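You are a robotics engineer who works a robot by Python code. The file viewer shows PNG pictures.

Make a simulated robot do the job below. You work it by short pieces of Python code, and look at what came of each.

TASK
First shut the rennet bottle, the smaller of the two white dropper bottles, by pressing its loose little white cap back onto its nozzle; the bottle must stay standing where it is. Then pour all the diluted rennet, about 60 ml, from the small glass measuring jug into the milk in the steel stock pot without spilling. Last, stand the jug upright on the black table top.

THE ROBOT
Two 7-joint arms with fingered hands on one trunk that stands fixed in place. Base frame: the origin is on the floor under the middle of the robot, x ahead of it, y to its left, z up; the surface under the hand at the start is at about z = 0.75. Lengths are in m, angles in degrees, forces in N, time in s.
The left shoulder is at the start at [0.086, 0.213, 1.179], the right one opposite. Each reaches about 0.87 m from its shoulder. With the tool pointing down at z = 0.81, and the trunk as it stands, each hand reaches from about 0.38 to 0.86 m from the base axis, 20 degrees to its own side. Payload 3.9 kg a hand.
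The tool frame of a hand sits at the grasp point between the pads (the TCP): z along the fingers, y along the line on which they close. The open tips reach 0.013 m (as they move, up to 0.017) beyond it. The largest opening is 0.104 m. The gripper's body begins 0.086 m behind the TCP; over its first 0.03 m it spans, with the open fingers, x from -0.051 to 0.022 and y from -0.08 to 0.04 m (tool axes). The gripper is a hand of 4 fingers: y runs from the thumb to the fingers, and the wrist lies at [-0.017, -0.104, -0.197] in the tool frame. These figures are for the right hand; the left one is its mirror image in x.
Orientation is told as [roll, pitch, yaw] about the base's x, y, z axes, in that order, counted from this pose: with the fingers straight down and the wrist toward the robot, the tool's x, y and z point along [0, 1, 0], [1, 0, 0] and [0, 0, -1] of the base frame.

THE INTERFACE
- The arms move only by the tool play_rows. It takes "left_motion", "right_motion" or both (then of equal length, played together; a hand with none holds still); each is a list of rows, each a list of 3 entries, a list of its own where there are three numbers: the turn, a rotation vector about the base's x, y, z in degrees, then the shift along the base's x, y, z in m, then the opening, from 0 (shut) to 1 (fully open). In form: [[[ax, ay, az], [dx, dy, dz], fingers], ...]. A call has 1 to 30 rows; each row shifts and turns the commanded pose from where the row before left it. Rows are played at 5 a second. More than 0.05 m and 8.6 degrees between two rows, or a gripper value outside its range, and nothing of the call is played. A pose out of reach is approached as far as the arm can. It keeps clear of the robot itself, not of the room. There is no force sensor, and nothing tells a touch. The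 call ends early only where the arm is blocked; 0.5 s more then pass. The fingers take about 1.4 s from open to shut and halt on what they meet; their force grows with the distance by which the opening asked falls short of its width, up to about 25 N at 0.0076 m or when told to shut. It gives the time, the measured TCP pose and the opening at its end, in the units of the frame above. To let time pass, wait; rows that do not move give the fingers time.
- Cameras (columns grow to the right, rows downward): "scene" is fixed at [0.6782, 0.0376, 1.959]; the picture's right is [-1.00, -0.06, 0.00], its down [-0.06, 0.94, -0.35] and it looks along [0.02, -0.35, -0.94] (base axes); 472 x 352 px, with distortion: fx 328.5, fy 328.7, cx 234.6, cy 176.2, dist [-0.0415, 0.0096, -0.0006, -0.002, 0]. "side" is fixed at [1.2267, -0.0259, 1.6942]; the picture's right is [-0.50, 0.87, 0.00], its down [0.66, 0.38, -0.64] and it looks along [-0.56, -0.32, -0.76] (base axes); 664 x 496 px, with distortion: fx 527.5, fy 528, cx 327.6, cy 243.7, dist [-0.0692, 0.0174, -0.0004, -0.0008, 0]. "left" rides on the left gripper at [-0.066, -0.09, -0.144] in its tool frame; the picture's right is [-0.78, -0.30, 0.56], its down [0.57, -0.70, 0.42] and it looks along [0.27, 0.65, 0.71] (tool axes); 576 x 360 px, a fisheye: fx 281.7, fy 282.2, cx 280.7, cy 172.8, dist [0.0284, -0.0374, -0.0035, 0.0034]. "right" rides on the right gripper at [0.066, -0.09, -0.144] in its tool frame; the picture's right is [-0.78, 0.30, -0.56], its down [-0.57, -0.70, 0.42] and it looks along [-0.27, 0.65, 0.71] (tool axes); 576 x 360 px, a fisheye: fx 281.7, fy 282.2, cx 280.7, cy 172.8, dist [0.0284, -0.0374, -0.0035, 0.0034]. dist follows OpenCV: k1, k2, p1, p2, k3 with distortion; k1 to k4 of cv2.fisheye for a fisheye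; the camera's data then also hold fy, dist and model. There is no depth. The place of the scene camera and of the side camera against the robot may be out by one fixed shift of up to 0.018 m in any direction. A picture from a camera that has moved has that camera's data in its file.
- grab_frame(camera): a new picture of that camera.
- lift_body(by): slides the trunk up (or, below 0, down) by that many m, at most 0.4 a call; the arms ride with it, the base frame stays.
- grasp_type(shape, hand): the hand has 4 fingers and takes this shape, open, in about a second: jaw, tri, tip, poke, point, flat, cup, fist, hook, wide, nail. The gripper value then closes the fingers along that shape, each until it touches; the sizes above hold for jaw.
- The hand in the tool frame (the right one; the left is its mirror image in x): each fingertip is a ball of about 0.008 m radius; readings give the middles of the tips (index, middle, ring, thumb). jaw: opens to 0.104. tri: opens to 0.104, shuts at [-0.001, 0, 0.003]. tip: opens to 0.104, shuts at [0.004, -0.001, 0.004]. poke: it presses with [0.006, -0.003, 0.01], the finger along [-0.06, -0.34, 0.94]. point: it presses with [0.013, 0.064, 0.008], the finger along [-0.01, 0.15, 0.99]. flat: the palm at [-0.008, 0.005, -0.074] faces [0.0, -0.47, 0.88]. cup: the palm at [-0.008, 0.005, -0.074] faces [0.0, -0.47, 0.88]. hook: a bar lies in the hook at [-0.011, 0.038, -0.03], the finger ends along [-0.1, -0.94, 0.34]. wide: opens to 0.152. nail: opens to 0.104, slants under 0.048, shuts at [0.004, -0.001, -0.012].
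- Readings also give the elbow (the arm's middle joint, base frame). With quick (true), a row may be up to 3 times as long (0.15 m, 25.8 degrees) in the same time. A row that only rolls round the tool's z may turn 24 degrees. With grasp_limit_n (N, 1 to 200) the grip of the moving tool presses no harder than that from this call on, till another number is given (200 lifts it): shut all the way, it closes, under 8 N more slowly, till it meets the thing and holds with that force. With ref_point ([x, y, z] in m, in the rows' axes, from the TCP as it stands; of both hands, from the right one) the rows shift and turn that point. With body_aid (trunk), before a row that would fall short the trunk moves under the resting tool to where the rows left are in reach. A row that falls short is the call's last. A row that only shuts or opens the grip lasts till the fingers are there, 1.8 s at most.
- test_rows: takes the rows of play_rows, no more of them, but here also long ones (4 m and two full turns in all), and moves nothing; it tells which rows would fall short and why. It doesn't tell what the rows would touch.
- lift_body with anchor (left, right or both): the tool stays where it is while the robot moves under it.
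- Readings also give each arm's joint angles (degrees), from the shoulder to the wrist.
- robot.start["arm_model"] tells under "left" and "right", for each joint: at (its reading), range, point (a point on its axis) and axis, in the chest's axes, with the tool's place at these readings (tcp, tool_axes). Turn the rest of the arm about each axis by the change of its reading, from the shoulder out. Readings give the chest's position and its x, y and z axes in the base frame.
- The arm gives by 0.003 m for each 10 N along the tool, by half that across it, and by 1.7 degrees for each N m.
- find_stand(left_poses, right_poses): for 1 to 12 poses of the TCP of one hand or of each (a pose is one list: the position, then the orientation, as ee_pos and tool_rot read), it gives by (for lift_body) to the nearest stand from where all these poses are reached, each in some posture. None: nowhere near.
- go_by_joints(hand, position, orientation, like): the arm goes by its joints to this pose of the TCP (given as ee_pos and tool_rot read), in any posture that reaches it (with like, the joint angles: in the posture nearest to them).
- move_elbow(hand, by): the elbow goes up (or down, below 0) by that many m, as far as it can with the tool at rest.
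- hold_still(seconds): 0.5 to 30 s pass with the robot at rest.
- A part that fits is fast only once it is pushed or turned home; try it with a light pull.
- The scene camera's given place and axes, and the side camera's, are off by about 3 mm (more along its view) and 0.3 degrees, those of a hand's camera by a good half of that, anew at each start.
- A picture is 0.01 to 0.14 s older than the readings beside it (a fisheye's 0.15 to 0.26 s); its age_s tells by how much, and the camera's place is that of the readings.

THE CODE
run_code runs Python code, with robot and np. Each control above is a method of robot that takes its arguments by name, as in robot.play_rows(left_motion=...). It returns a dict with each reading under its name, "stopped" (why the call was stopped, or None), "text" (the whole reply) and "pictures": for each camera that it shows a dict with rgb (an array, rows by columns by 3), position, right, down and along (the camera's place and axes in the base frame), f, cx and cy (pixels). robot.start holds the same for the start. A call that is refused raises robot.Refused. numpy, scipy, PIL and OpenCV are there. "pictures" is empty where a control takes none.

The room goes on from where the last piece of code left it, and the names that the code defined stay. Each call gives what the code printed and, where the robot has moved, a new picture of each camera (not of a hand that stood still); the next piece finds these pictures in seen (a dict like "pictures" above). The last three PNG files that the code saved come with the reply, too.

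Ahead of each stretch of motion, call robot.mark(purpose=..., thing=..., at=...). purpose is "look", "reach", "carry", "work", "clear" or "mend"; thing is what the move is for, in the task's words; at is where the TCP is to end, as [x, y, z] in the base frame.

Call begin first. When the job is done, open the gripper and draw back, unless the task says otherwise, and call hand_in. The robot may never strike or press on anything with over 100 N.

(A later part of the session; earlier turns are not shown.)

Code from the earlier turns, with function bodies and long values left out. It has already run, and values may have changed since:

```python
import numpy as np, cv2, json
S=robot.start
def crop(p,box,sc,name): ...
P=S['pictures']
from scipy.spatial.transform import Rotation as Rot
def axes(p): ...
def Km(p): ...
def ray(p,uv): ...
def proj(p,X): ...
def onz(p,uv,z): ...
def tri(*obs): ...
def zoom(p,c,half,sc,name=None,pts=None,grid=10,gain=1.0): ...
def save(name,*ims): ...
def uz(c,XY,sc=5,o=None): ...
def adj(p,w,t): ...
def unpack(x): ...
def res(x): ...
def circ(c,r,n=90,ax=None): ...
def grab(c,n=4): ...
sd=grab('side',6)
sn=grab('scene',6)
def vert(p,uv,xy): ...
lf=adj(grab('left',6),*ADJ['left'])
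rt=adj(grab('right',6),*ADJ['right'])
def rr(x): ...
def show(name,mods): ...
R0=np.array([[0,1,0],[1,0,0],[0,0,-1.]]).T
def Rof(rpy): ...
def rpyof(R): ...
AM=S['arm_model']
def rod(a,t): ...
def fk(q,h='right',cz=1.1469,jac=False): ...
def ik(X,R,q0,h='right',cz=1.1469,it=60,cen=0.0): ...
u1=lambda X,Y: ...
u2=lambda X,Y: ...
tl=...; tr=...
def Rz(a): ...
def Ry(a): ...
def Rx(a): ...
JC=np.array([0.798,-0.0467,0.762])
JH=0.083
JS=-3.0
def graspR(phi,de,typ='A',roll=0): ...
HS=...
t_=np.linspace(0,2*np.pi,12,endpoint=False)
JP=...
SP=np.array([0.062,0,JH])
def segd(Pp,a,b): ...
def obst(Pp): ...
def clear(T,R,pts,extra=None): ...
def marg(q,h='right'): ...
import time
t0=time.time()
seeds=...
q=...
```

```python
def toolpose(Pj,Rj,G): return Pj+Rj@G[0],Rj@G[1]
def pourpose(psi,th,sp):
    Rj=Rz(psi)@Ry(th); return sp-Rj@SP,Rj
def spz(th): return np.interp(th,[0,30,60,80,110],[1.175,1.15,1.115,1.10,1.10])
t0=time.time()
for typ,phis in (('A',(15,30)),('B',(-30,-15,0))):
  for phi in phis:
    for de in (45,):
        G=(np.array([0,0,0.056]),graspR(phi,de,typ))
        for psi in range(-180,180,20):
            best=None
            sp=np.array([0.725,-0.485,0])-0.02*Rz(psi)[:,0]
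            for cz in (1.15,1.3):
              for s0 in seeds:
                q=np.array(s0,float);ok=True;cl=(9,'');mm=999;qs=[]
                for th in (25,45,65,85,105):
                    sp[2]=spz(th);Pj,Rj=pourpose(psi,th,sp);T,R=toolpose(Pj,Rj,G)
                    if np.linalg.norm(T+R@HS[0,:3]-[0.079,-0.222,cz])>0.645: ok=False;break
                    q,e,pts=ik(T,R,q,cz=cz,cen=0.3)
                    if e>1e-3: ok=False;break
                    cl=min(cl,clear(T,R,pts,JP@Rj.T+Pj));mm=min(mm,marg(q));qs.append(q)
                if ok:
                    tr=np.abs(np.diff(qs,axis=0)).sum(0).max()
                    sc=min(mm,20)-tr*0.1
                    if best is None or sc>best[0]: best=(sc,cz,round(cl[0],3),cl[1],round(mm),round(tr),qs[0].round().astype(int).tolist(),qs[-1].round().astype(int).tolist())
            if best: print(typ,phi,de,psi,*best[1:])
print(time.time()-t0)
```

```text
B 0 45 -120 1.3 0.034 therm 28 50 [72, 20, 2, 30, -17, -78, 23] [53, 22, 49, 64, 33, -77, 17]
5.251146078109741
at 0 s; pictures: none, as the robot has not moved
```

```python
def fmap(typ,phi,de,base=(0.71,-0.485),cz=1.25,psis=range(-180,180,20)):
    G=(np.array([0,0,0.056]),graspR(phi,de,typ));print(typ,phi,de)
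    for psi in psis:
        row=[]
        for th in (0,25,45,65,85,105):
            sp=np.array([*base,spz(th)])-0.02*Rz(psi)[:,0];Pj,Rj=pourpose(psi,th,sp);T,R=toolpose(Pj,Rj,G)
            W=T+R@HS[0,:3];d=np.linalg.norm(W-[0.079,-0.222,cz])
            if d>0.64: row.append('      -      ');continue
            pts=np.zeros((7,3));pts[5]=W;pts[3]=W+(np.array([0.2,-0.4,cz])-W)*0.7
            c=clear(T,R,pts,JP@Rj.T+Pj);row.append(f'{d:.2f} {c[0]:+.2f} {c[1][:2]}')
        if any('.' in r for r in row): print(f'{psi:5d}',' | '.join(row))
fmap('A',25,45);fmap('B',-15,45);fmap('B',10,45)
```

```text
A 25 45
 -180       -       |       -       |       -       |       -       |       -       | 0.58 +0.07 th
 -160       -       |       -       |       -       |       -       |       -       | 0.62 +0.06 th
  -80 0.62 -0.00 th | 0.64 -0.00 th |       -       |       -       |       -       |       -      
  -60 0.53 +0.02 th | 0.57 +0.02 th | 0.63 +0.02 th |       -       |       -       |       -      
  -40 0.46 +0.03 po | 0.52 +0.03 po | 0.59 +0.03 po |       -       |       -       |       -      
  -20 0.42 +0.03 po | 0.49 +0.03 po | 0.58 +0.03 po |       -       |       -       |       -      
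    0 0.44 +0.03 po | 0.50 +0.03 po | 0.57 +0.03 po |       -       |       -       |       -      
   20 0.50 +0.03 po | 0.54 +0.03 po | 0.59 +0.03 po |       -       |       -       |       -      
   40 0.58 +0.03 po | 0.60 +0.03 po | 0.62 +0.03 po |       -       |       -       |       -      
   80       -       |       -       |       -       |       -       |       -       | 0.64 +0.01 th
  100       -       |       -       |       -       |       -       | 0.64 +0.05 po | 0.59 +0.06 th
  120       -       |       -       |       -       |       -       | 0.63 +0.06 po | 0.56 +0.08 po
  140       -       |       -       |       -       |       -       | 0.63 +0.06 po | 0.54 +0.08 th
  160       -       |       -       |       -       |       -       | 0.64 +0.07 po | 0.55 +0.07 th
B -15 45
 -180       -       |       -       |       -       |       -       | 0.58 +0.07 po | 0.52 +0.07 po
 -160       -       |       -       |       -       |       -       | 0.58 +0.07 po | 0.53 +0.08 po
 -140       -       |       -       |       -       | 0.63 +0.05 po | 0.59 +0.07 po | 0.56 +0.08 po
 -120       -       |       -       |       -       | 0.63 +0.03 th | 0.61 +0.04 th | 0.61 +0.06 th
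 -100 0.61 +0.00 th | 0.61 +0.00 th | 0.62 +0.00 th | 0.63 +0.01 th |       -       |       -      
  -80 0.53 +0.00 th | 0.56 -0.00 th | 0.60 +0.00 th | 0.64 +0.01 th |       -       |       -      
  -60 0.47 +0.02 th | 0.53 +0.02 th | 0.59 +0.02 th |       -       |       -       |       -      
  -40 0.44 +0.03 po | 0.52 +0.03 po | 0.60 +0.03 po |       -       |       -       |       -      
  -20 0.46 +0.03 po | 0.54 +0.03 po | 0.62 +0.03 po |       -       |       -       |       -      
    0 0.52 +0.03 po | 0.59 +0.03 po |       -       |       -       |       -       |       -      
   20 0.60 +0.03 po |       -       |       -       |       -       |       -       |       -      
  120       -       |       -       |       -       |       -       |       -       | 0.62 +0.02 th
  140       -       |       -       |       -       |       -       | 0.63 +0.06 po | 0.57 +0.04 th
  160       -       |       -       |       -       |       -       | 0.60 +0.07 po | 0.53 +0.07 po
B 10 45
 -180       -       |       -       |       -       | 0.63 +0.05 po | 0.56 +0.06 th | 0.51 +0.08 th
 -160       -       |       -       |       -       | 0.59 +0.05 po | 0.54 +0.06 th | 0.49 +0.07 th
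 -140       -       |       -       | 0.61 +0.05 th | 0.57 +0.05 th | 0.53 +0.05 th | 0.51 +0.07 th
 -120 0.62 +0.02 th | 0.60 +0.02 th | 0.58 +0.03 th | 0.56 +0.03 th | 0.55 +0.04 th | 0.56 +0.06 th
 -100 0.55 +0.00 th | 0.55 +0.00 th | 0.56 +0.00 th | 0.57 +0.01 th | 0.59 +0.03 th | 0.62 +0.05 th
  -80 0.49 +0.00 th | 0.52 -0.00 th | 0.56 +0.00 th | 0.60 +0.01 th |       -       |       -      
  -60 0.46 +0.01 th | 0.52 +0.02 th | 0.58 +0.02 th | 0.64 +0.02 th |       -       |       -      
  -40 0.47 +0.03 po | 0.54 +0.03 po | 0.61 +0.03 po |       -       |       -       |       -      
  -20 0.52 +0.03 po | 0.59 +0.03 po |       -       |       -       |       -       |       -      
    0 0.59 +0.03 po |       -       |       -       |       -       |       -       |       -      
  140       -       |       -       |       -       |       -       |       -       | 0.61 -0.02 th
  160       -       |       -       |       -       |       -       | 0.60 +0.03 th | 0.55 +0.02 th
at 0 s; pictures: none, as the robot has not moved
```

```python
R=Rof(S['right_tool_rot']);T=np.array(S['right_ee_pos'])
def tr_(obs):
    X,e=tri(*obs); return (R.T@(X-T)).round(3),e
us=lambda X,Y:uz('scene',(X,Y),9,(320,25)); ur=lambda X,Y:uz('right',(X,Y),4,(200,80))
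def onx(p,uv,x):
    o,d=ray(p,uv);o=R.T@(o-T);d=R.T@d;return (o+d*(x-o[0])/d[0]).round(3)
for n,a,b in (('mcp',(335,485),(600,150)),('pip',(205,575),(425,235)),('dip',(145,628),(365,275)),('tip',(112,660),(340,305))):
    print(n,onx(sn,us(*a),0.013),onx(rt,ur(*b),0.013),tr_([(sn,us(*a)),(rt,ur(*b))]))
for n,b in (('th base',(690,480)),('th mcp',(390,740)),('th ip',(245,880)),('th tip',(170,955))): print(n,onx(rt,ur(*b),0.0))
for yaw in (-40,-20,0,20,40):
    for pit in (0,):
        Rc=Rof([0,pit,yaw]);o=[]
        for T_ in ([0.5006,-0.3661,0.775],[0.4287,-0.3222,0.88]):
            q,e,pts=ik(np.array(T_),Rc,S['right_joint angles'],cen=0.3);o.append((q.round().astype(int).tolist(),round(e,4),round(clear(np.array(T_),Rc,pts)[0],3)))
        print(yaw,o)
```

```text
mcp [ 0.013  0.027 -0.075] [ 0.013  0.045 -0.07 ] (array([ 0.018,  0.029, -0.079]), [0.0013, 0.0013])
pip [ 0.013  0.047 -0.037] [ 0.013  0.065 -0.021] (array([ 0.017,  0.047, -0.037]), [0.0028, 0.0028])
dip [ 0.013  0.055 -0.013] [ 0.013  0.069 -0.001] (array([ 0.016,  0.056, -0.014]), [0.0018, 0.0018])
tip [0.013 0.06  0.002] [0.013 0.065 0.006] (array([0.014, 0.06 , 0.001]), [0.0004, 0.0004])
th base [ 0.    -0.012 -0.08 ]
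th mcp [ 0.    -0.033 -0.036]
th ip [ 0.    -0.049 -0.012]
th tip [ 0.    -0.06   0.002]
-40 [([-2, 54, -23, 118, 11, -80, 79], np.float64(0.0), np.float64(0.039)), ([-6, 80, -19, 143, 28, -89, 98], np.float64(0.0149), np.float64(0.115))]
-20 [([-8, 49, -14, 118, 15, -68, 52], np.float64(0.0), np.float64(0.032)), ([-19, 67, -5, 143, 25, -78, 68], np.float64(0.0124), np.float64(0.108))]
0 [([-10, 45, -6, 118, 30, -62, 23], np.float64(0.0), np.float64(0.032)), ([-23, 59, 4, 143, 36, -70, 38], np.float64(0.0019), np.float64(0.109))]
20 [([-8, 44, 0, 115, 48, -63, -6], np.float64(0.0), np.float64(0.024)), ([-19, 47, 11, 140, 51, -75, 6], np.float64(0.0001), np.float64(0.101))]
40 [([-4, 45, 3, 109, 65, -69, -31], np.float64(0.0), np.float64(0.024)), ([-15, 48, 15, 135, 69, -79, -17], np.float64(0.0001), np.float64(0.103))]
at 0 s; pictures: none, as the robot has not moved
```

```python
# wrist housing offset from the left arm's picture
xl,Rl,pl,Jl=fk(S['left_joint angles'],'left',jac=True);a6=Jl[3:,5]
for s_ in (0,0.05,0.08,0.1,0.12): print(s_,proj(sn,pl[5]+s_*a6).round(0))
print('forearm line',[proj(sn,pl[5]+s_*(pl[4]-pl[5])).round(0) for s_ in (0.5,1)],pl.round(3))
print('thumb',tr_([(sn,us(585,480)),(rt,ur(690,480))]),tr_([(sn,us(570,590)),(rt,ur(440,760))]))
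def sideG(phi,de,back=0.013,h=0.049):
    Rg=graspR(phi,de,'A'); return (np.array([0,0,h])-back*Rz(phi)[:,0],Rg)
_ob=obst
def obst(Pp):
    d=_ob(Pp); d['rennet']=segd(Pp,[0.4287,-0.3222,0.76],[0.4287,-0.3222,0.875])-0.017
    d['scale']=np.linalg.norm(np.maximum(np.abs(Pp-[0.695,-0.23,0.77])-[0.068,0.033,0.01],0),axis=1); return d
def clear2(T,R,q,cz,extra=None,h='right'):
    x,r,pts,J=fk(q,h,cz,True);a6=J[3:,5]
    Pp=HS[:,:3]@R.T+T; rad=HS[:,3].copy();rad[0]=0.05;nm=['hand']*len(rad)
    fa=np.array([pts[3]+(pts[5]-pts[3])*t for t in np.linspace(0,0.8,5)]+[pts[5]+a6*s for s in (0.06,-0.06)]); Pp=np.vstack([Pp,fa]); rad=np.r_[rad,np.full(5,0.06),0.045,0.045];nm+=['fore']*5+['w+','w-']
    if extra is not None: Pp=np.vstack([Pp,extra]); rad=np.r_[rad,np.zeros(len(extra))];nm+=['jug']*len(extra)
    d=sorted([(round(float((v-rad).min()),3),k,nm[int((v-rad).argmin())]) for k,v in obst(Pp).items()]); return d[:3]
for phi in (75,82,90):
  for de in (20,28):
    G=sideG(phi,de);T,R_=toolpose(JC,Rz(JS),G)
    for cz in (1.08,1.147):
        q,e,pts=ik(T,R_,[40,30,-10,60,0,-30,60],cz=cz,cen=0.3)
        print(phi,de,cz,round(e,4),q.round().astype(int),'elbow',pts[3].round(2),'wrist',pts[5].round(2),clear2(T,R_,q,cz))
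```

```text
0 [419. 207.]
0.05 [410. 233.]
0.08 [404. 250.]
0.1 [400. 263.]
0.12 [395. 277.]
forearm line [array([437., 290.]), array([452., 365.])] [[ 0.07   0.154  1.147]
 [ 0.086  0.213  1.179]
 [ 0.152  0.205  1.234]
 [ 0.3    0.155  1.367]
 [ 0.373  0.108  1.439]
 [ 0.457 -0.085  1.553]
 [ 0.49  -0.085  1.509]]
thumb (array([ 0.016, -0.027, -0.091]), [0.0033, 0.0033]) (array([ 0.01 , -0.041, -0.049]), [0.0078, 0.0078])
75 20 1.08 0.0 [ 40  17 -21  63  58 -24  48] elbow [ 0.29 -0.27  0.89] wrist [ 0.64 -0.21  0.86] [(0.0, 'rennet', 'fore'), (0.009, 'scale', 'w+'), (0.034, 'stove', 'w+')]
75 20 1.147 0.0001 [ 44  18 -28  50  87 -17  23] elbow [ 0.3  -0.27  0.97] wrist [ 0.64 -0.21  0.86] [(-0.009, 'scale', 'w+'), (0.017, 'rennet', 'fore'), (0.046, 'stove', 'w+')]
75 28 1.08 0.0 [ 41  15 -20  64  45 -31  54] elbow [ 0.29 -0.26  0.89] wrist [ 0.64 -0.2   0.89] [(0.01, 'rennet', 'fore'), (0.04, 'stove', 'w+'), (0.044, 'scale', 'hand')]
75 28 1.147 0.0 [ 43  15 -26  53  58 -21  44] elbow [ 0.3  -0.26  0.96] wrist [ 0.64 -0.2   0.89] [(0.028, 'rennet', 'fore'), (0.037, 'scale', 'w+'), (0.04, 'stove', 'w+')]
82 20 1.08 0.0 [ 45  19 -19  56  80 -31  26] elbow [ 0.31 -0.27  0.91] wrist [ 0.66 -0.23  0.86] [(-0.008, 'scale', 'w+'), (-0.004, 'rennet', 'fore'), (0.027, 'stove', 'w+')]
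82 20 1.147 0.0002 [ 53  13 -12  31  99 -33  -4] elbow [ 0.33 -0.24  1.  ] wrist [ 0.66 -0.23  0.86] [(-0.02, 'scale', 'w+'), (0.041, 'rennet', 'fore'), (0.047, 'stove', 'w+')]
82 28 1.08 0.0 [ 46  19 -21  59  65 -33  37] elbow [ 0.31 -0.27  0.91] wrist [ 0.66 -0.22  0.89] [(0.003, 'rennet', 'fore'), (0.026, 'stove', 'w+'), (0.031, 'scale', 'w+')]
82 28 1.147 0.0 [ 49  16 -23  43  83 -28  17] elbow [ 0.32 -0.25  0.99] wrist [ 0.66 -0.22  0.89] [(0.018, 'scale', 'w+'), (0.034, 'stove', 'w+'), (0.037, 'rennet', 'fore')]
90 20 1.08 0.0001 [ 56  17 -13  36  95 -43   4] elbow [ 0.34 -0.25  0.95] wrist [ 0.68 -0.24  0.86] [(-0.018, 'scale', 'w+'), (0.018, 'rennet', 'fore'), (0.023, 'stove', 'w+')]
90 20 1.147 0.0232 [ 66  11   7   6  93 -44 -22] elbow [ 0.34 -0.23  1.02] wrist [ 0.66 -0.23  0.87] [(-0.008, 'scale', 'w+'), (0.04, 'stove', 'hand'), (0.066, 'pot', 'hand')]
90 28 1.08 0.0 [ 54  19 -19  45  84 -41  15] elbow [ 0.34 -0.26  0.95] wrist [ 0.68 -0.24  0.89] [(0.014, 'rennet', 'fore'), (0.018, 'scale', 'w+'), (0.018, 'stove', 'w+')]
90 28 1.147 0.0144 [ 54  13 -11  32  87 -40   0] elbow [ 0.36 -0.22  1.05] wrist [ 0.67 -0.23  0.89] [(0.013, 'scale', 'w+'), (0.037, 'stove', 'w+'), (0.056, 'rennet', 'fore')]
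at 0 s; pictures: none, as the robot has not moved
```

```python
def stretch(p,lo,hi):
    q=dict(p);q['rgb']=np.clip((p['rgb'].astype(float)-lo)/(hi-lo)*255,0,255).astype(np.uint8);return q
sj=Rz(JS)[:,0]
def hp(r,z): return np.array([JC[0]-r*sj[0],JC[1]-r*sj[1],z])
gr=[np.array([hp(r,z) for r in np.arange(0.05,0.101,0.01)]) for z in (0.845,0.825,0.805,0.785)]
save('a.png',zoom(stretch(rt,90,255),(97,98),18,20,pts=[proj(rt,g) for g in gr],grid=5),zoom(stretch(lf,90,255),(360,243),18,20,pts=[proj(lf,g) for g in gr],grid=5))
save('b.png',zoom(stretch(sd,90,255),(460,366),20,18,pts=[proj(sd,g) for g in gr],grid=5),zoom(stretch(sn,120,255),(222,271),18,20,pts=[proj(sn,g) for g in gr],grid=5))
```

```text
at 0 s; pictures: a.png, b.png
```

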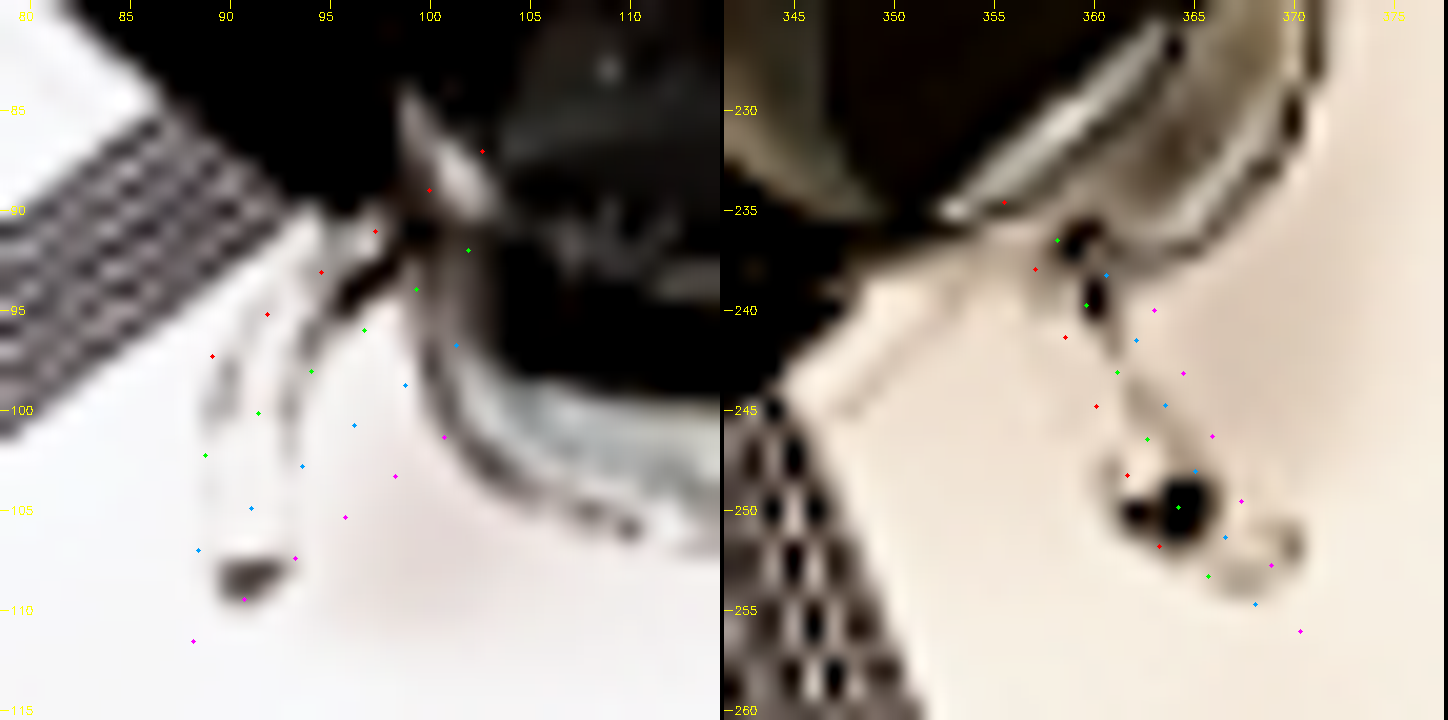

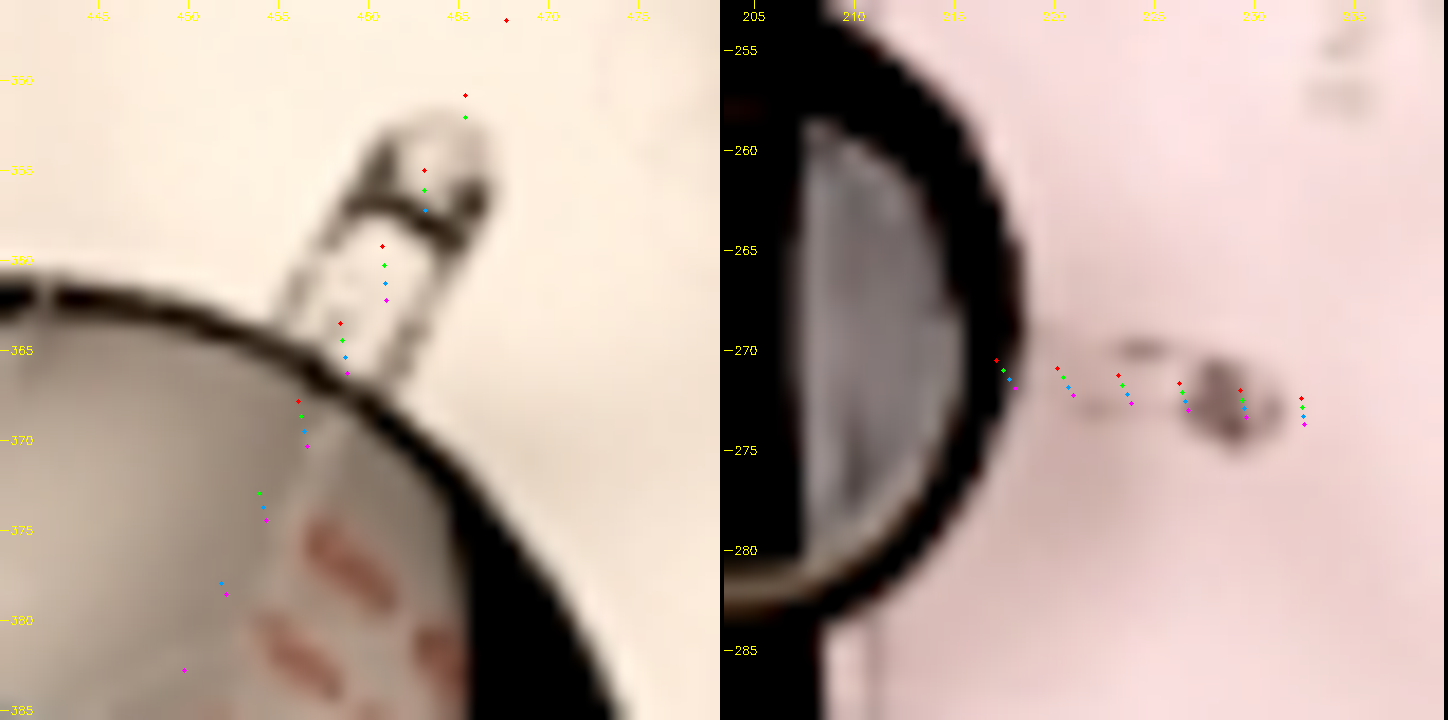

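```python
def sideG(phi,de,back=0.012,h=0.046,roll=0):
    Rg=graspR(phi,de,'A')@Rz(roll); return (np.array([0,0,h])-back*Rz(phi)[:,0],Rg)
for phi,de in ((68,30),):
  G=sideG(phi,de);T,R_=toolpose(JC,Rz(JS),G);print(T,rpyof(R_))
  for psi in (-40,-60,-80,-100,-120):
    q=np.array([43,25,-40,53,58,-21,44.]);print('psi',psi)
    for th in (0,35,70,105):
        sp=np.array([0.735,-0.49,spz(th)])-0.02*Rz(psi)[:,0];Pj,Rj=pourpose(psi,th,sp);T,R_=toolpose(Pj,Rj,G)
        q,e,pts=ik(T,R_,q,cz=1.147,cen=0.3)
        print('  ',th,round(e,4),q.round().astype(int),'elbow',pts[3].round(2),'wrist',pts[5].round(2),clear2(T,R_,q,1.147,JP@Rj.T+Pj)[:2])
CAM={}
for h in ('left','right'):
    R=Rof(S[h+'_tool_rot']);T=np.array(S[h+'_ee_pos']);p=P[h]
    CAM[h]={a:R.T@p[a] for a in ('right','down','along')};CAM[h]['position']=R.T@(p['position']-T)
def vcam(h,T,R):
    p=dict(P[h])
    for a in ('right','down','along'): p[a]=R@CAM[h][a]
    p['position']=T+R@CAM[h]['position'];return p
NZ=np.array([0.4287,-0.3222,0.882])
for T_,rpy in (([0.44,0.06,0.98],[0,-30,-60]),([0.44,0.06,0.98],[0,-45,-60]),([0.44,0.06,0.98],[0,-45,-80]),([0.44,0.10,1.0],[0,-35,-70]),([0.42,0.10,1.0],[20,-35,-60])):
    T_=np.array(T_);R_=Rof(rpy);p=vcam('left',T_,R_);q,e,pts=ik(T_,R_,S['left_joint angles'],'left',cen=0.3)
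    print(rpy,p['position'].round(2),proj(p,[NZ,JC+[0,0,.05],[0.73,-0.48,1.1],[0.52,-0.52,0.8]]).round().tolist(),q.round(),round(e,4),pts[3].round(2),pts[5].round(2))
```

```text
[ 0.79292858 -0.05757569  0.808     ] [ 60.   0. -25.]
psi -40
   0 0.0 [ 20  52   9 110  29 -69  98] elbow [ 0.19 -0.45  1.  ] wrist [ 0.45 -0.43  1.22] [(0.028, 'pot', 'jug'), (0.037, 'therm', 'jug')]
   35 0.0001 [ 41  68  -1  92  66 -92 107] elbow [ 0.22 -0.47  1.1 ] wrist [ 0.51 -0.48  1.31] [(0.033, 'pot', 'hand'), (0.042, 'therm', 'jug')]
   70 0.0001 [  87   59  -36   29   85 -109   94] elbow [ 0.32 -0.39  1.23] wrist [ 0.6  -0.56  1.34] [(0.028, 'pot', 'hand'), (0.049, 'therm', 'jug')]
   105 0.1032 [  87   62  -30   29   94 -114  115] elbow [ 0.32 -0.36  1.27] wrist [ 0.59 -0.58  1.35] [(0.061, 'pot', 'hand'), (0.075, 'therm', 'jug')]
psi -60
   0 0.0 [ 34  30   5 105  -8 -83 103] elbow [ 0.26 -0.35  0.96] wrist [ 0.49 -0.34  1.22] [(0.016, 'therm', 'jug'), (0.029, 'pot', 'jug')]
   35 0.0001 [  54   28   16   90    9 -111  104] elbow [ 0.33 -0.32  1.04] wrist [ 0.52 -0.4   1.31] [(0.011, 'therm', 'jug'), (0.035, 'pot', 'hand')]
   70 0.0002 [  69   66  -23   60   84 -103  129] elbow [ 0.29 -0.43  1.18] wrist [ 0.59 -0.51  1.34] [(0.024, 'therm', 'jug'), (0.029, 'pot', 'hand')]
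   105 0.0587 [  85   60  -23   26   93 -114  130] elbow [ 0.32 -0.36  1.26] wrist [ 0.58 -0.59  1.33] [(0.061, 'therm', 'jug'), (0.063, 'pot', 'hand')]
psi -80
   0 0.0001 [ 46  14   5  87 -39 -87 112] elbow [ 0.31 -0.26  0.98] wrist [ 0.56 -0.27  1.22] [(0.002, 'therm', 'jug'), (0.03, 'pot', 'jug')]
   35 0.0001 [  69    5   32   76  -35 -102  106] elbow [ 0.37 -0.2   1.07] wrist [ 0.57 -0.33  1.31] [(0.006, 'therm', 'jug'), (0.038, 'pot', 'hand')]
   70 0.0002 [  92   16   67   51  -39 -109  109] elbow [ 0.38 -0.23  1.19] wrist [ 0.59 -0.46  1.34] [(0.022, 'therm', 'jug'), (0.031, 'pot', 'hand')]
   105 0.02 [  84   59  -23   25   92 -107  143] elbow [ 0.33 -0.36  1.26] wrist [ 0.59 -0.58  1.31] [(0.057, 'therm', 'jug'), (0.064, 'pot', 'hand')]
psi -100
   0 0.0001 [ 61   8  10  58 -59 -91 130] elbow [ 0.35 -0.22  1.04] wrist [ 0.64 -0.22  1.22] [(-0.015, 'therm', 'hand'), (0.03, 'pot', 'jug')]
   35 0.0001 [ 79   3  39  56 -54 -96 129] elbow [ 0.37 -0.18  1.12] wrist [ 0.63 -0.29  1.31] [(0.015, 'therm', 'jug'), (0.04, 'pot', 'hand')]
   70 0.0001 [ 95  10  71  50 -50 -99 129] elbow [ 0.38 -0.2   1.2 ] wrist [ 0.61 -0.41  1.34] [(0.016, 'therm', 'hand'), (0.033, 'pot', 'hand')]
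   105 0.0001 [ 102   32   95   33  -43 -103  136] elbow [ 0.36 -0.3   1.25] wrist [ 0.58 -0.55  1.31] [(0.042, 'therm', 'hand'), (0.066, 'pot', 'hand')]
psi -120
   0 0.0106 [  92   18 -104    7   54  -96  166] elbow [ 0.38 -0.23  1.18] wrist [ 0.73 -0.2   1.22] [(-0.017, 'therm', 'hand'), (0.031, 'pot', 'jug')]
   35 0.0006 [ 98  22 -58   4  38 -92 171] elbow [ 0.38 -0.2   1.22] wrist [ 0.71 -0.26  1.31] [(0.013, 'therm', 'hand'), (0.042, 'pot', 'hand')]
   70 0.5734 [ 100   50   47   28   88 -114  -98] elbow [ 0.28 -0.38  1.31] wrist [ 0.56 -0.56  1.44] [(0.017, 'therm', 'hand'), (0.035, 'pot', 'hand')]
   105 0.0002 [  58   68  -18   73   84  -77 -161] elbow [ 0.26 -0.45  1.15] wrist [ 0.57 -0.49  1.31] [(0.041, 'therm', 'hand'), (0.067, 'pot', 'hand')]
[0, -30, -60] [0.31 0.16 1.06] [[410.0, 95.0], [239.0, 270.0], [264.0, 58.0], [398.0, 105.0]] [  10.   60.  -14.  126.  -89.   42. -171.] 0.1313 [0.14 0.47 1.01] [0.37 0.23 1.1 ]
[0, -45, -60] [0.3  0.17 1.02] [[439.0, 136.0], [258.0, 307.0], [302.0, 104.0], [431.0, 152.0]] [  54.   96.  -69.  131. -136.  -15. -140.] 0.0002 [0.16 0.5  1.2 ] [0.35 0.25 1.05]
[0, -45, -80] [0.35 0.21 1.02] [[380.0, 171.0], [213.0, 353.0], [242.0, 150.0], [368.0, 192.0]] [  10.   15.    4.  105.  -87.   82. -171.] 0.2541 [0.15 0.3  0.88] [0.45 0.28 1.05]
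[0, -35, -70] [0.33 0.22 1.07] [[394.0, 126.0], [241.0, 297.0], [257.0, 99.0], [381.0, 140.0]] [   8.   31.    5.  116.  -88.   74. -171.] 0.2023 [0.14 0.37 0.91] [0.4  0.29 1.11]
[20, -35, -60] [0.25 0.16 1.04] [[444.0, 56.0], [320.0, 252.0], [307.0, 50.0], [444.0, 65.0]] [ 125.  117. -133.  143. -161.   10. -124.] 0.0954 [0.08 0.5  1.23] [0.31 0.29 1.1 ]
at 0 s; pictures: none, as the robot has not moved
```

```python
def seg_rows(T0,R0_,T1,R1,n,g0,g1=None,ease=True):
    g1=g0 if g1 is None else g1
    s=np.linspace(0,1,n+1); s=(s*0.4+0.6*(3*s**2-2*s**3)) if ease else s
    w=Rot.from_matrix(R1@R0_.T).as_rotvec(degrees=True);d=np.array(T1)-np.array(T0)
    return [[(w*(s[i+1]-s[i])).tolist(),(d*(s[i+1]-s[i])).tolist(),float(g0+(g1-g0)*s[i+1])] for i in range(n)]
def follow(h,q,T0,R0_,rows,cz):
    T=np.array(T0,float);R=R0_.copy();out=[]
    for w,d,g in rows:
        T=T+d;R=Rot.from_rotvec(w,degrees=True).as_matrix()@R;q,e,pts=ik(T,R,q,h,cz,cen=0.1);out.append((T,R,q,e,pts))
    return out
TL=np.array(S['left_ee_pos']);RL=Rof(S['left_tool_rot'])
for T_,rpy in (([0.47,0.12,1.0],[0,0,-30]),([0.47,0.12,1.0],[0,-15,-40]),([0.47,0.10,0.98],[-15,-15,-35]),([0.47,0.10,0.98],[-25,-20,-20]),([0.47,0.08,0.96],[-30,-10,-20])):
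    T_=np.array(T_);R_=Rof(rpy);p=vcam('left',T_,R_);rows=seg_rows(TL,RL,T_,R_,14,1.0)
    o=follow('left',S['left_joint angles'],TL,RL,rows,1.147)[-1]
    print(rpy,p['position'].round(2),proj(p,[NZ,JC+[0,0,.05],[0.73,-0.48,1.1],[0.52,-0.52,0.8]]).round().tolist(),o[2].round(),round(o[3],4),o[4][3].round(2),o[4][5].round(2))
    print('   ',robot.test_rows(left_motion=rows)['text'][:300])
TR=np.array(S['right_ee_pos']);RR=Rof(S['right_tool_rot']);RC=Rof([0,0,35])
rows=seg_rows(TR,RR,[0.495,-0.37,0.93],RC,14,0.4)
print(robot.test_rows(right_motion=rows+[[[0,0,0],[0,0,-0.15],0.4],[[0,0,0],[0,0,0.13],0.4],[[0,0,0],[-0.068,0.045,0],0.4],[[0,0,0],[0,0,-0.04],0.4]]))
print(proj(vcam('right',np.array([0.495,-0.37,0.93]),RC),[NZ,[0.5006,-0.3661,0.77]]))
```

```text
[0, 0, -30] [0.36 0.11 1.14] [[494.0, -6.0], [273.0, 108.0], [327.0, -116.0], [468.0, -23.0]] [  87.   90.  -79.  125.  -93.   50. -150.] 0.0 [0.21 0.47 1.24] [0.39 0.19 1.2 ]
    every row is in reach
left fingertips at the last pose, as now bent (base frame): [[0.515, 0.08, 0.997], [0.527, 0.099, 0.996], [0.539, 0.12, 1.0], [0.418, 0.15, 0.999]]
[0, -15, -40] [0.33 0.15 1.12] [[474.0, 26.0], [283.0, 169.0], [317.0, -48.0], [454.0, 23.0]] [  77.  100.  -78.  130.  -90.   27. -167.] 0.0002 [0.16 0.49 1.24] [0.36 0.23 1.16]
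    every row is in reach
left fingertips at the last pose, as now bent (base frame): [[0.506, 0.074, 1.012], [0.522, 0.091, 1.012], [0.536, 0.11, 1.015], [0.425, 0.157, 0.983]]
[-15, -15, -35] [0.35 0.15 1.11] [[476.0, 74.0], [251.0, 172.0], [339.0, -33.0], [454.0, 68.0]] [  34.   87.  -37.  123.  -84.   32. -171.] 0.0041 [0.16 0.5  1.15] [0.39 0.24 1.13]
    every row is in reach
left fingertips at the last pose, as now bent (base frame): [[0.509, 0.057, 0.996], [0.524, 0.074, 0.989], [0.538, 0.093, 0.987], [0.422, 0.133, 0.964]]
[-25, -20, -20] [0.34 0.15 1.1 ] [[519.0, 131.0], [278.0, 176.0], [409.0, -2.0], [500.0, 122.0]] [  73.  100.  -83.  130. -102.   10. -136.] 0.0001 [0.16 0.49 1.23] [0.36 0.25 1.1 ]
    every row is in reach
left fingertips at the last pose, as now bent (base frame): [[0.517, 0.07, 1.003], [0.528, 0.088, 0.993], [0.538, 0.109, 0.987], [0.417, 0.119, 0.959]]
[-30, -10, -20] [0.37 0.13 1.1 ] [[503.0, 128.0], [247.0, 144.0], [405.0, -26.0], [482.0, 113.0]] [  64.   92.  -75.  124.  -84.   17. -150.] 0.0001 [0.19 0.49 1.2 ] [0.39 0.23 1.1 ]
    every row is in reach
left fingertips at the last pose, as now bent (base frame): [[0.52, 0.049, 0.974], [0.529, 0.066, 0.961], [0.538, 0.087, 0.953], [0.414, 0.1, 0.948]]
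{'stopped': None, 'text': 'every row is in reach\nright fingertips at the last pose, as now bent (base frame): [[0.468, -0.281, 0.867], [0.482, -0.3, 0.866], [0.495, -0.32, 0.87], [0.377, -0.359, 0.869]]', 'every row is in reach': '', 'right fingertips at the last pose, as now bent (base frame)': [[0.468, -0.281, 0.867], [0.482, -0.3, 0.866], [0.495, -0.32, 0.87], [0.377, -0.359, 0.869]], 'pictures': {}}
[[139.37444223 220.28467409]
 [201.53430957 262.95509126]]
at 0 s; pictures: scene, side
```

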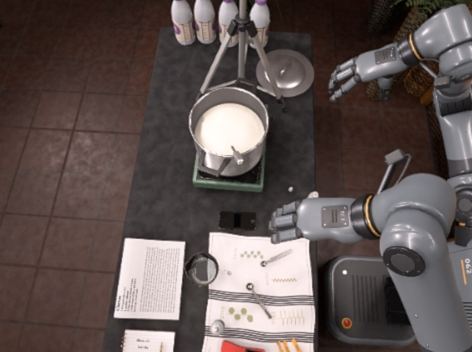

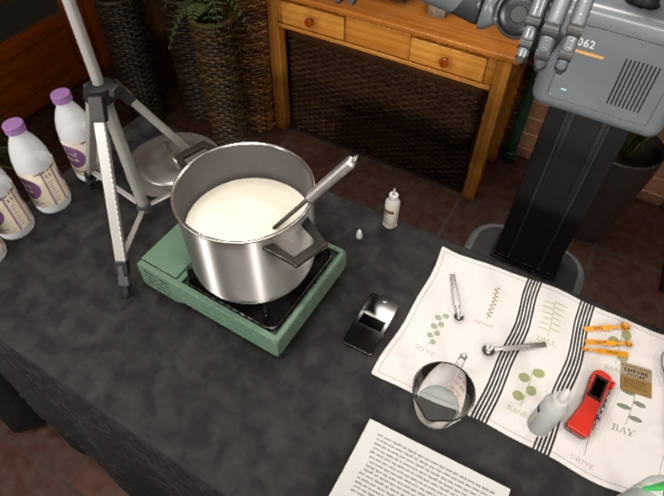

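```python
LAST={}
def st(r,show=('right',)):
    LAST.update(r)
    print('stopped:',r['stopped'],'clock',r.get('clock'),'chest',r.get('chest position'))
    for h in show:
        print(h,r[h+'_ee_pos'],r[h+'_tool_rot'],'w',r[h+'_width'],'q',r[h+'_joint angles'],'elbow',r[h+'_elbow']);print('  tips',r[h+'_fingertips'])
    return r
def pose(h='right'): return np.array(LAST[h+'_ee_pos']),Rof(LAST[h+'_tool_rot'])
CMD={'right':[TR.copy(),Rof([0,0,0])],'left':[TL.copy(),Rof([0,0,0])]}
def play(right=None,left=None,**k):
    a={}
    if right is not None: a['right_motion']=right
    if left is not None: a['left_motion']=left
    r=robot.play_rows(**a,**k)
    for h,rows in (('right',right),('left',left)):
        for w,d,g in rows or []:
            CMD[h][0]=CMD[h][0]+np.array(d);CMD[h][1]=Rot.from_rotvec(w,degrees=True).as_matrix()@CMD[h][1]
    st(r,[h for h,x in (('right',right),('left',left)) if x is not None]);return r
robot.mark(purpose='reach',thing='little white cap',at=[0.492,-0.372,0.93])
r=st(robot.grasp_type(shape='tip',hand='right'))
rr_=seg_rows(*CMD['right'],[0.492,-0.372,0.93],RC,14,1.0,0.36)
rl_=seg_rows(*CMD['left'],[0.47,0.11,0.99],Rof([-25,-22,-17]),14,1.0)
r=play(rr_,rl_);print(r['text'])
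```

```text
stopped: None clock 0.9 chest [0.0001, 0.0006, 1.1469]
right [0.4245, -0.4331, 1.2953] [-0.1, 0.0, 0.0] w 0.0983 q [27.9, 94.1, 30.2, 105.9, 96.5, -109.1, 25.3] elbow [0.1273, -0.505, 1.202]
  tips [[0.0122, 0.0584, 0.0028], [-0.0102, -0.0032, -0.0416], [-0.0301, -0.0067, -0.0514], [-0.0008, -0.0599, 0.0009]]
stopped: None clock 4.2 chest [0.0006, -0.0005, 1.1514]
right [0.4928, -0.371, 0.9294] [0.3, 0.1, 35.0] w 0.0362 q [-2.8, 58.2, 14.6, 121.2, 75.7, -78.8, -13.5] elbow [0.0878, -0.473, 1.004]
  tips [[0.0093, 0.02, 0.0028], [-0.0111, -0.004, -0.0465], [-0.03, -0.0059, -0.0551], [0.0, -0.0244, 0.0024]]
left [0.4692, 0.11, 0.9899] [-25.0, -22.3, -16.8] w 0.1035 q [52.9, 102.1, -59.4, 133.6, -115.2, 13.0, -121.1] elbow [0.1358, 0.4975, 1.2247]
  tips [[-0.0117, 0.0591, 0.0032], [0.0111, 0.0594, 0.0039], [0.035, 0.06, 0.0006], [-0.0004, -0.0603, 0.0003]]
clock: 4.2
left_ee_pos: [0.4692, 0.11, 0.9899]
left_tool_rot: [-25.0, -22.3, -16.8]
left_width: 0.1035
left_shape: jaw
left_fingertips: [[-0.0117, 0.0591, 0.0032], [0.0111, 0.0594, 0.0039], [0.035, 0.06, 0.0006], [-0.0004, -0.0603, 0.0003]]
left_joint angles: [52.9, 102.1, -59.4, 133.6, -115.2, 13.0, -121.1]
left_elbow: [0.1358, 0.4975, 1.2247]
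right_ee_pos: [0.4928, -0.371, 0.9294]
right_tool_rot: [0.3, 0.1, 35.0]
right_width: 0.0362
right_shape: tip
right_fingertips: [[0.0093, 0.02, 0.0028], [-0.0111, -0.004, -0.0465], [-0.03, -0.0059, -0.0551], [0.0, -0.0244, 0.0024]]
right_joint angles: [-2.8, 58.2, 14.6, 121.2, 75.7, -78.8, -13.5]
right_elbow: [0.0878, -0.473, 1.004]
left joints allow a turn about the tool's z of: [0.0, -350.0]
right joints allow a turn about the tool's z of: [160.0, -180.0]
trunk travel left (down, up): [-0.6, 0.34]
chest position: [0.0006, -0.0005, 1.1514]
chest axes: [[1.0, 0.0, -0.0001], [0.0, 1.0, 0.0], [0.0001, 0.0, 1.0]]
at 4 s; pictures: scene, right, left, side
```

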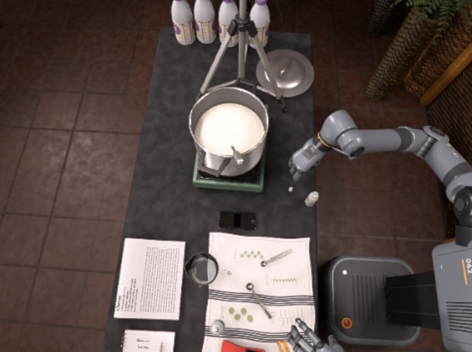

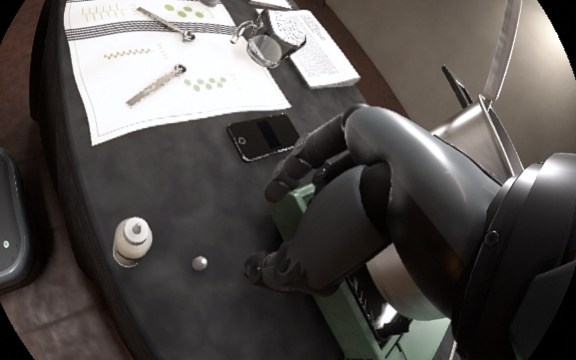

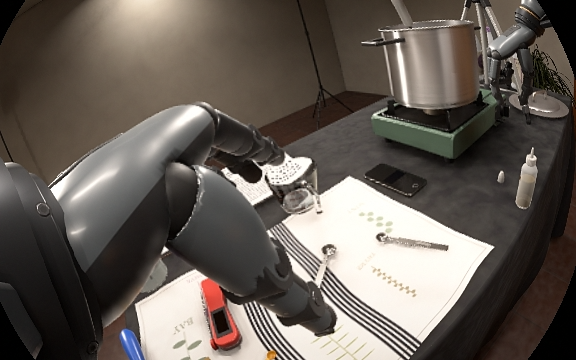

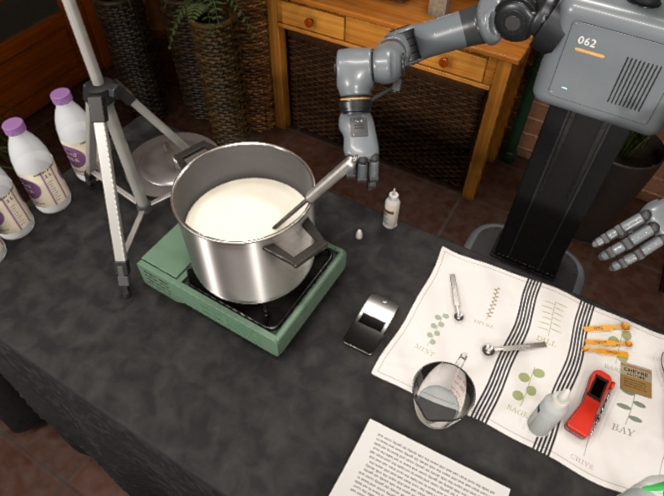

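```python
r1=grab('right');l1=grab('left',6);RD1=dict(LAST)
CAP=np.array([0.5006,-0.3661,0.762])
def axl(xy,zs): return np.array([[xy[0],xy[1],z] for z in zs])
save('a.png',zoom(r1,(133,240),30,12,pts=[proj(r1,axl(NZ,[0.762,0.86,0.882]))],grid=5),zoom(r1,(200,263),15,24,pts=[proj(r1,axl(CAP,[0.762,0.786]))],grid=5))
save('b.png',zoom(l1,(527,178),(18,36),14,pts=[proj(l1,axl(NZ,[0.762,0.86,0.882]))],grid=5),zoom(l1,(501,177),12,30,pts=[proj(l1,axl(CAP,[0.762,0.786]))],grid=5))
save('c.png',zoom(r1,(268,40),40,9,gain=1.3),zoom(l1,(295,186),36,10,gain=1.3))
```

```text
at 4 s; pictures: a.png, b.png, c.png
```

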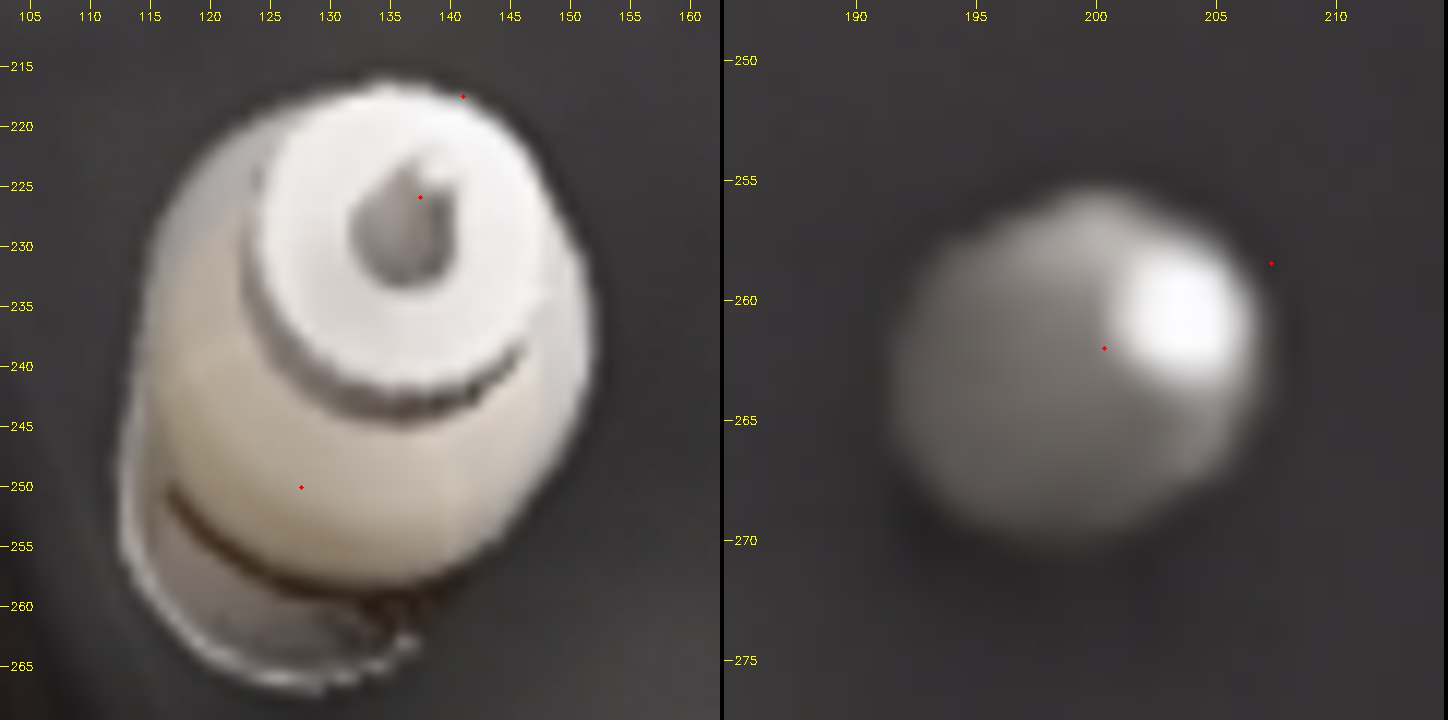

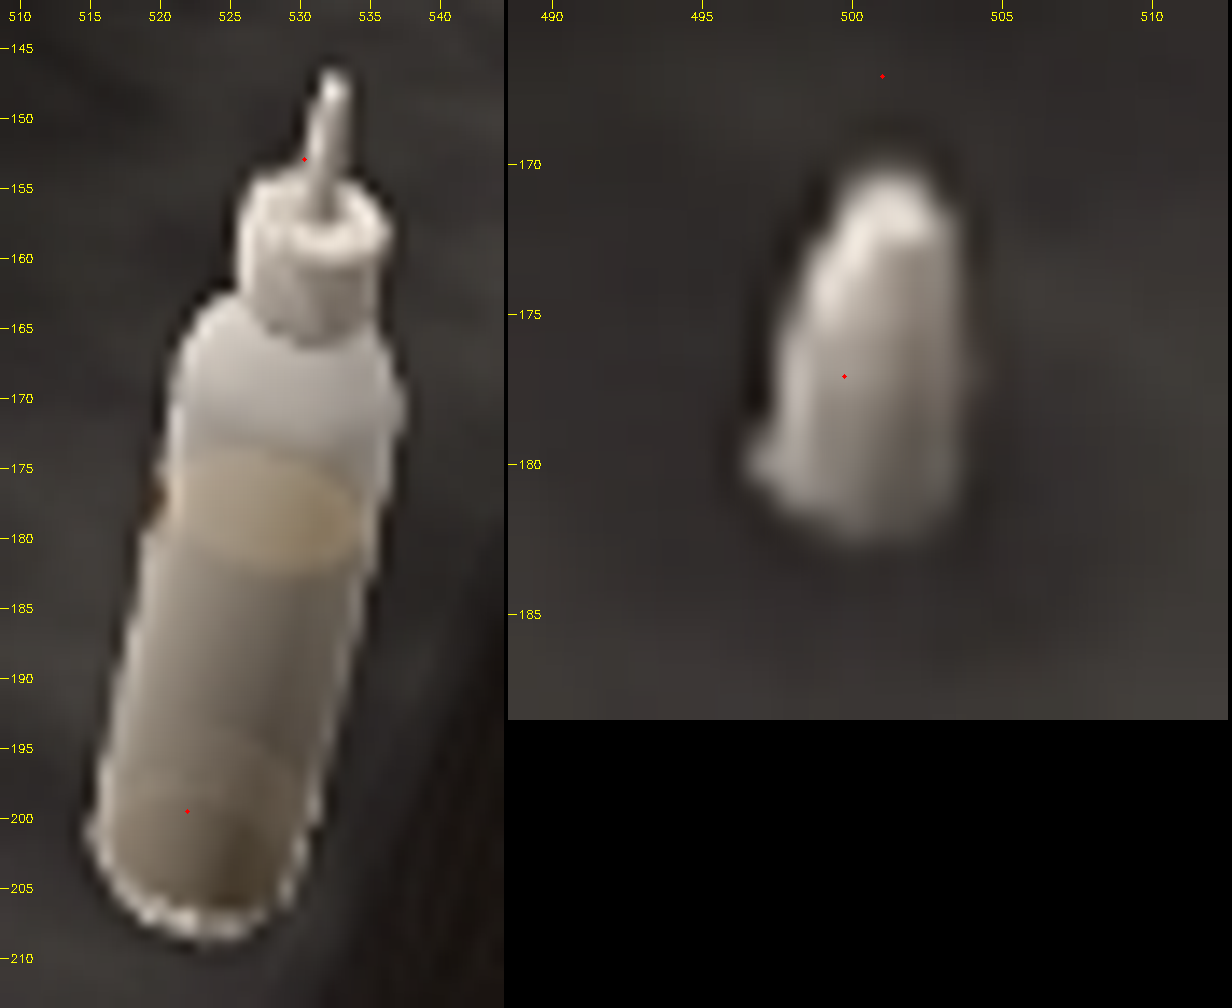

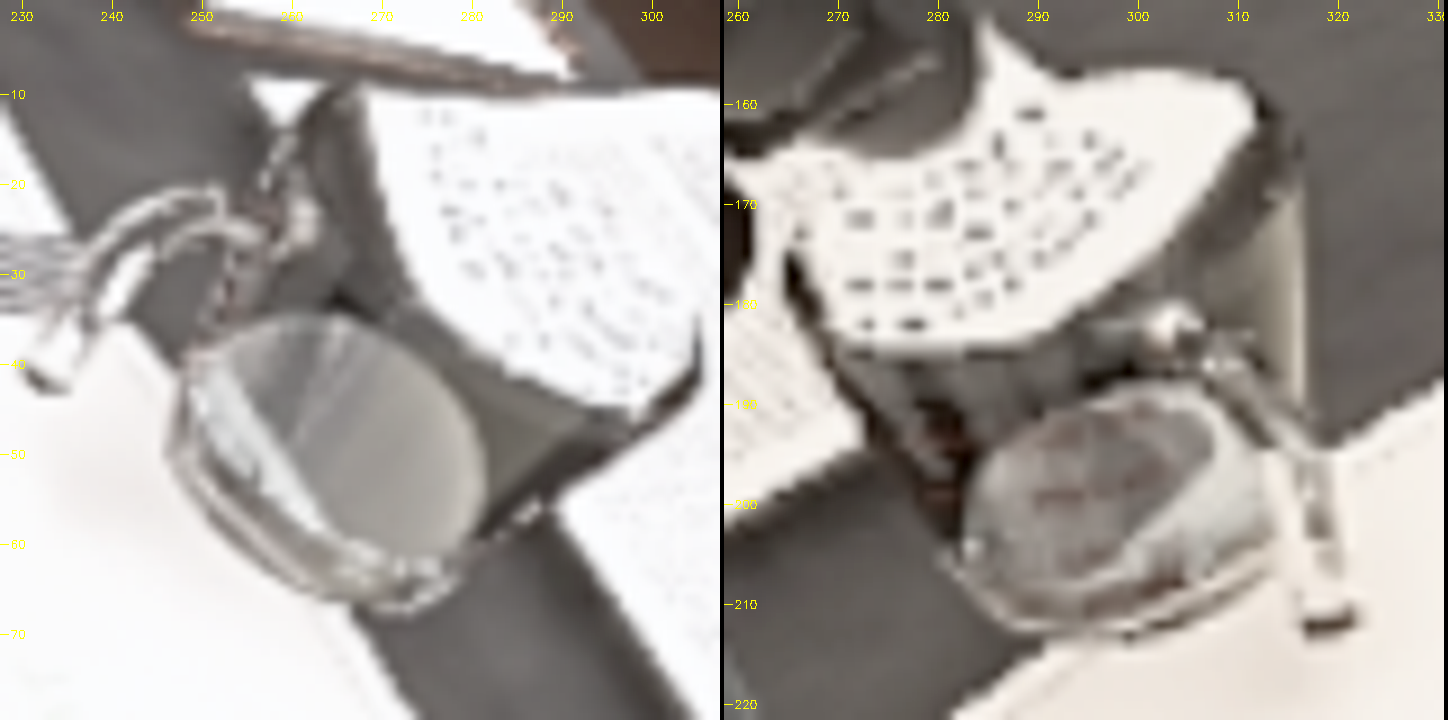

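```python
save('a.png',zoom(r1,(180,72),(125,72),6))
save('b.png',zoom(l1,(400,250),(110,85),6))
print(r1['position'],vcam('right',*pose('right'))['position'],r1['along'],vcam('right',*pose('right'))['along'])
```

```text
[ 0.382  -0.368   1.0744] [ 0.38233621 -0.36759137  1.07352007] [ 0.6811  0.156  -0.7154] [ 0.6788417   0.1588543  -0.71685793]
at 4 s; pictures: a.png, b.png
```

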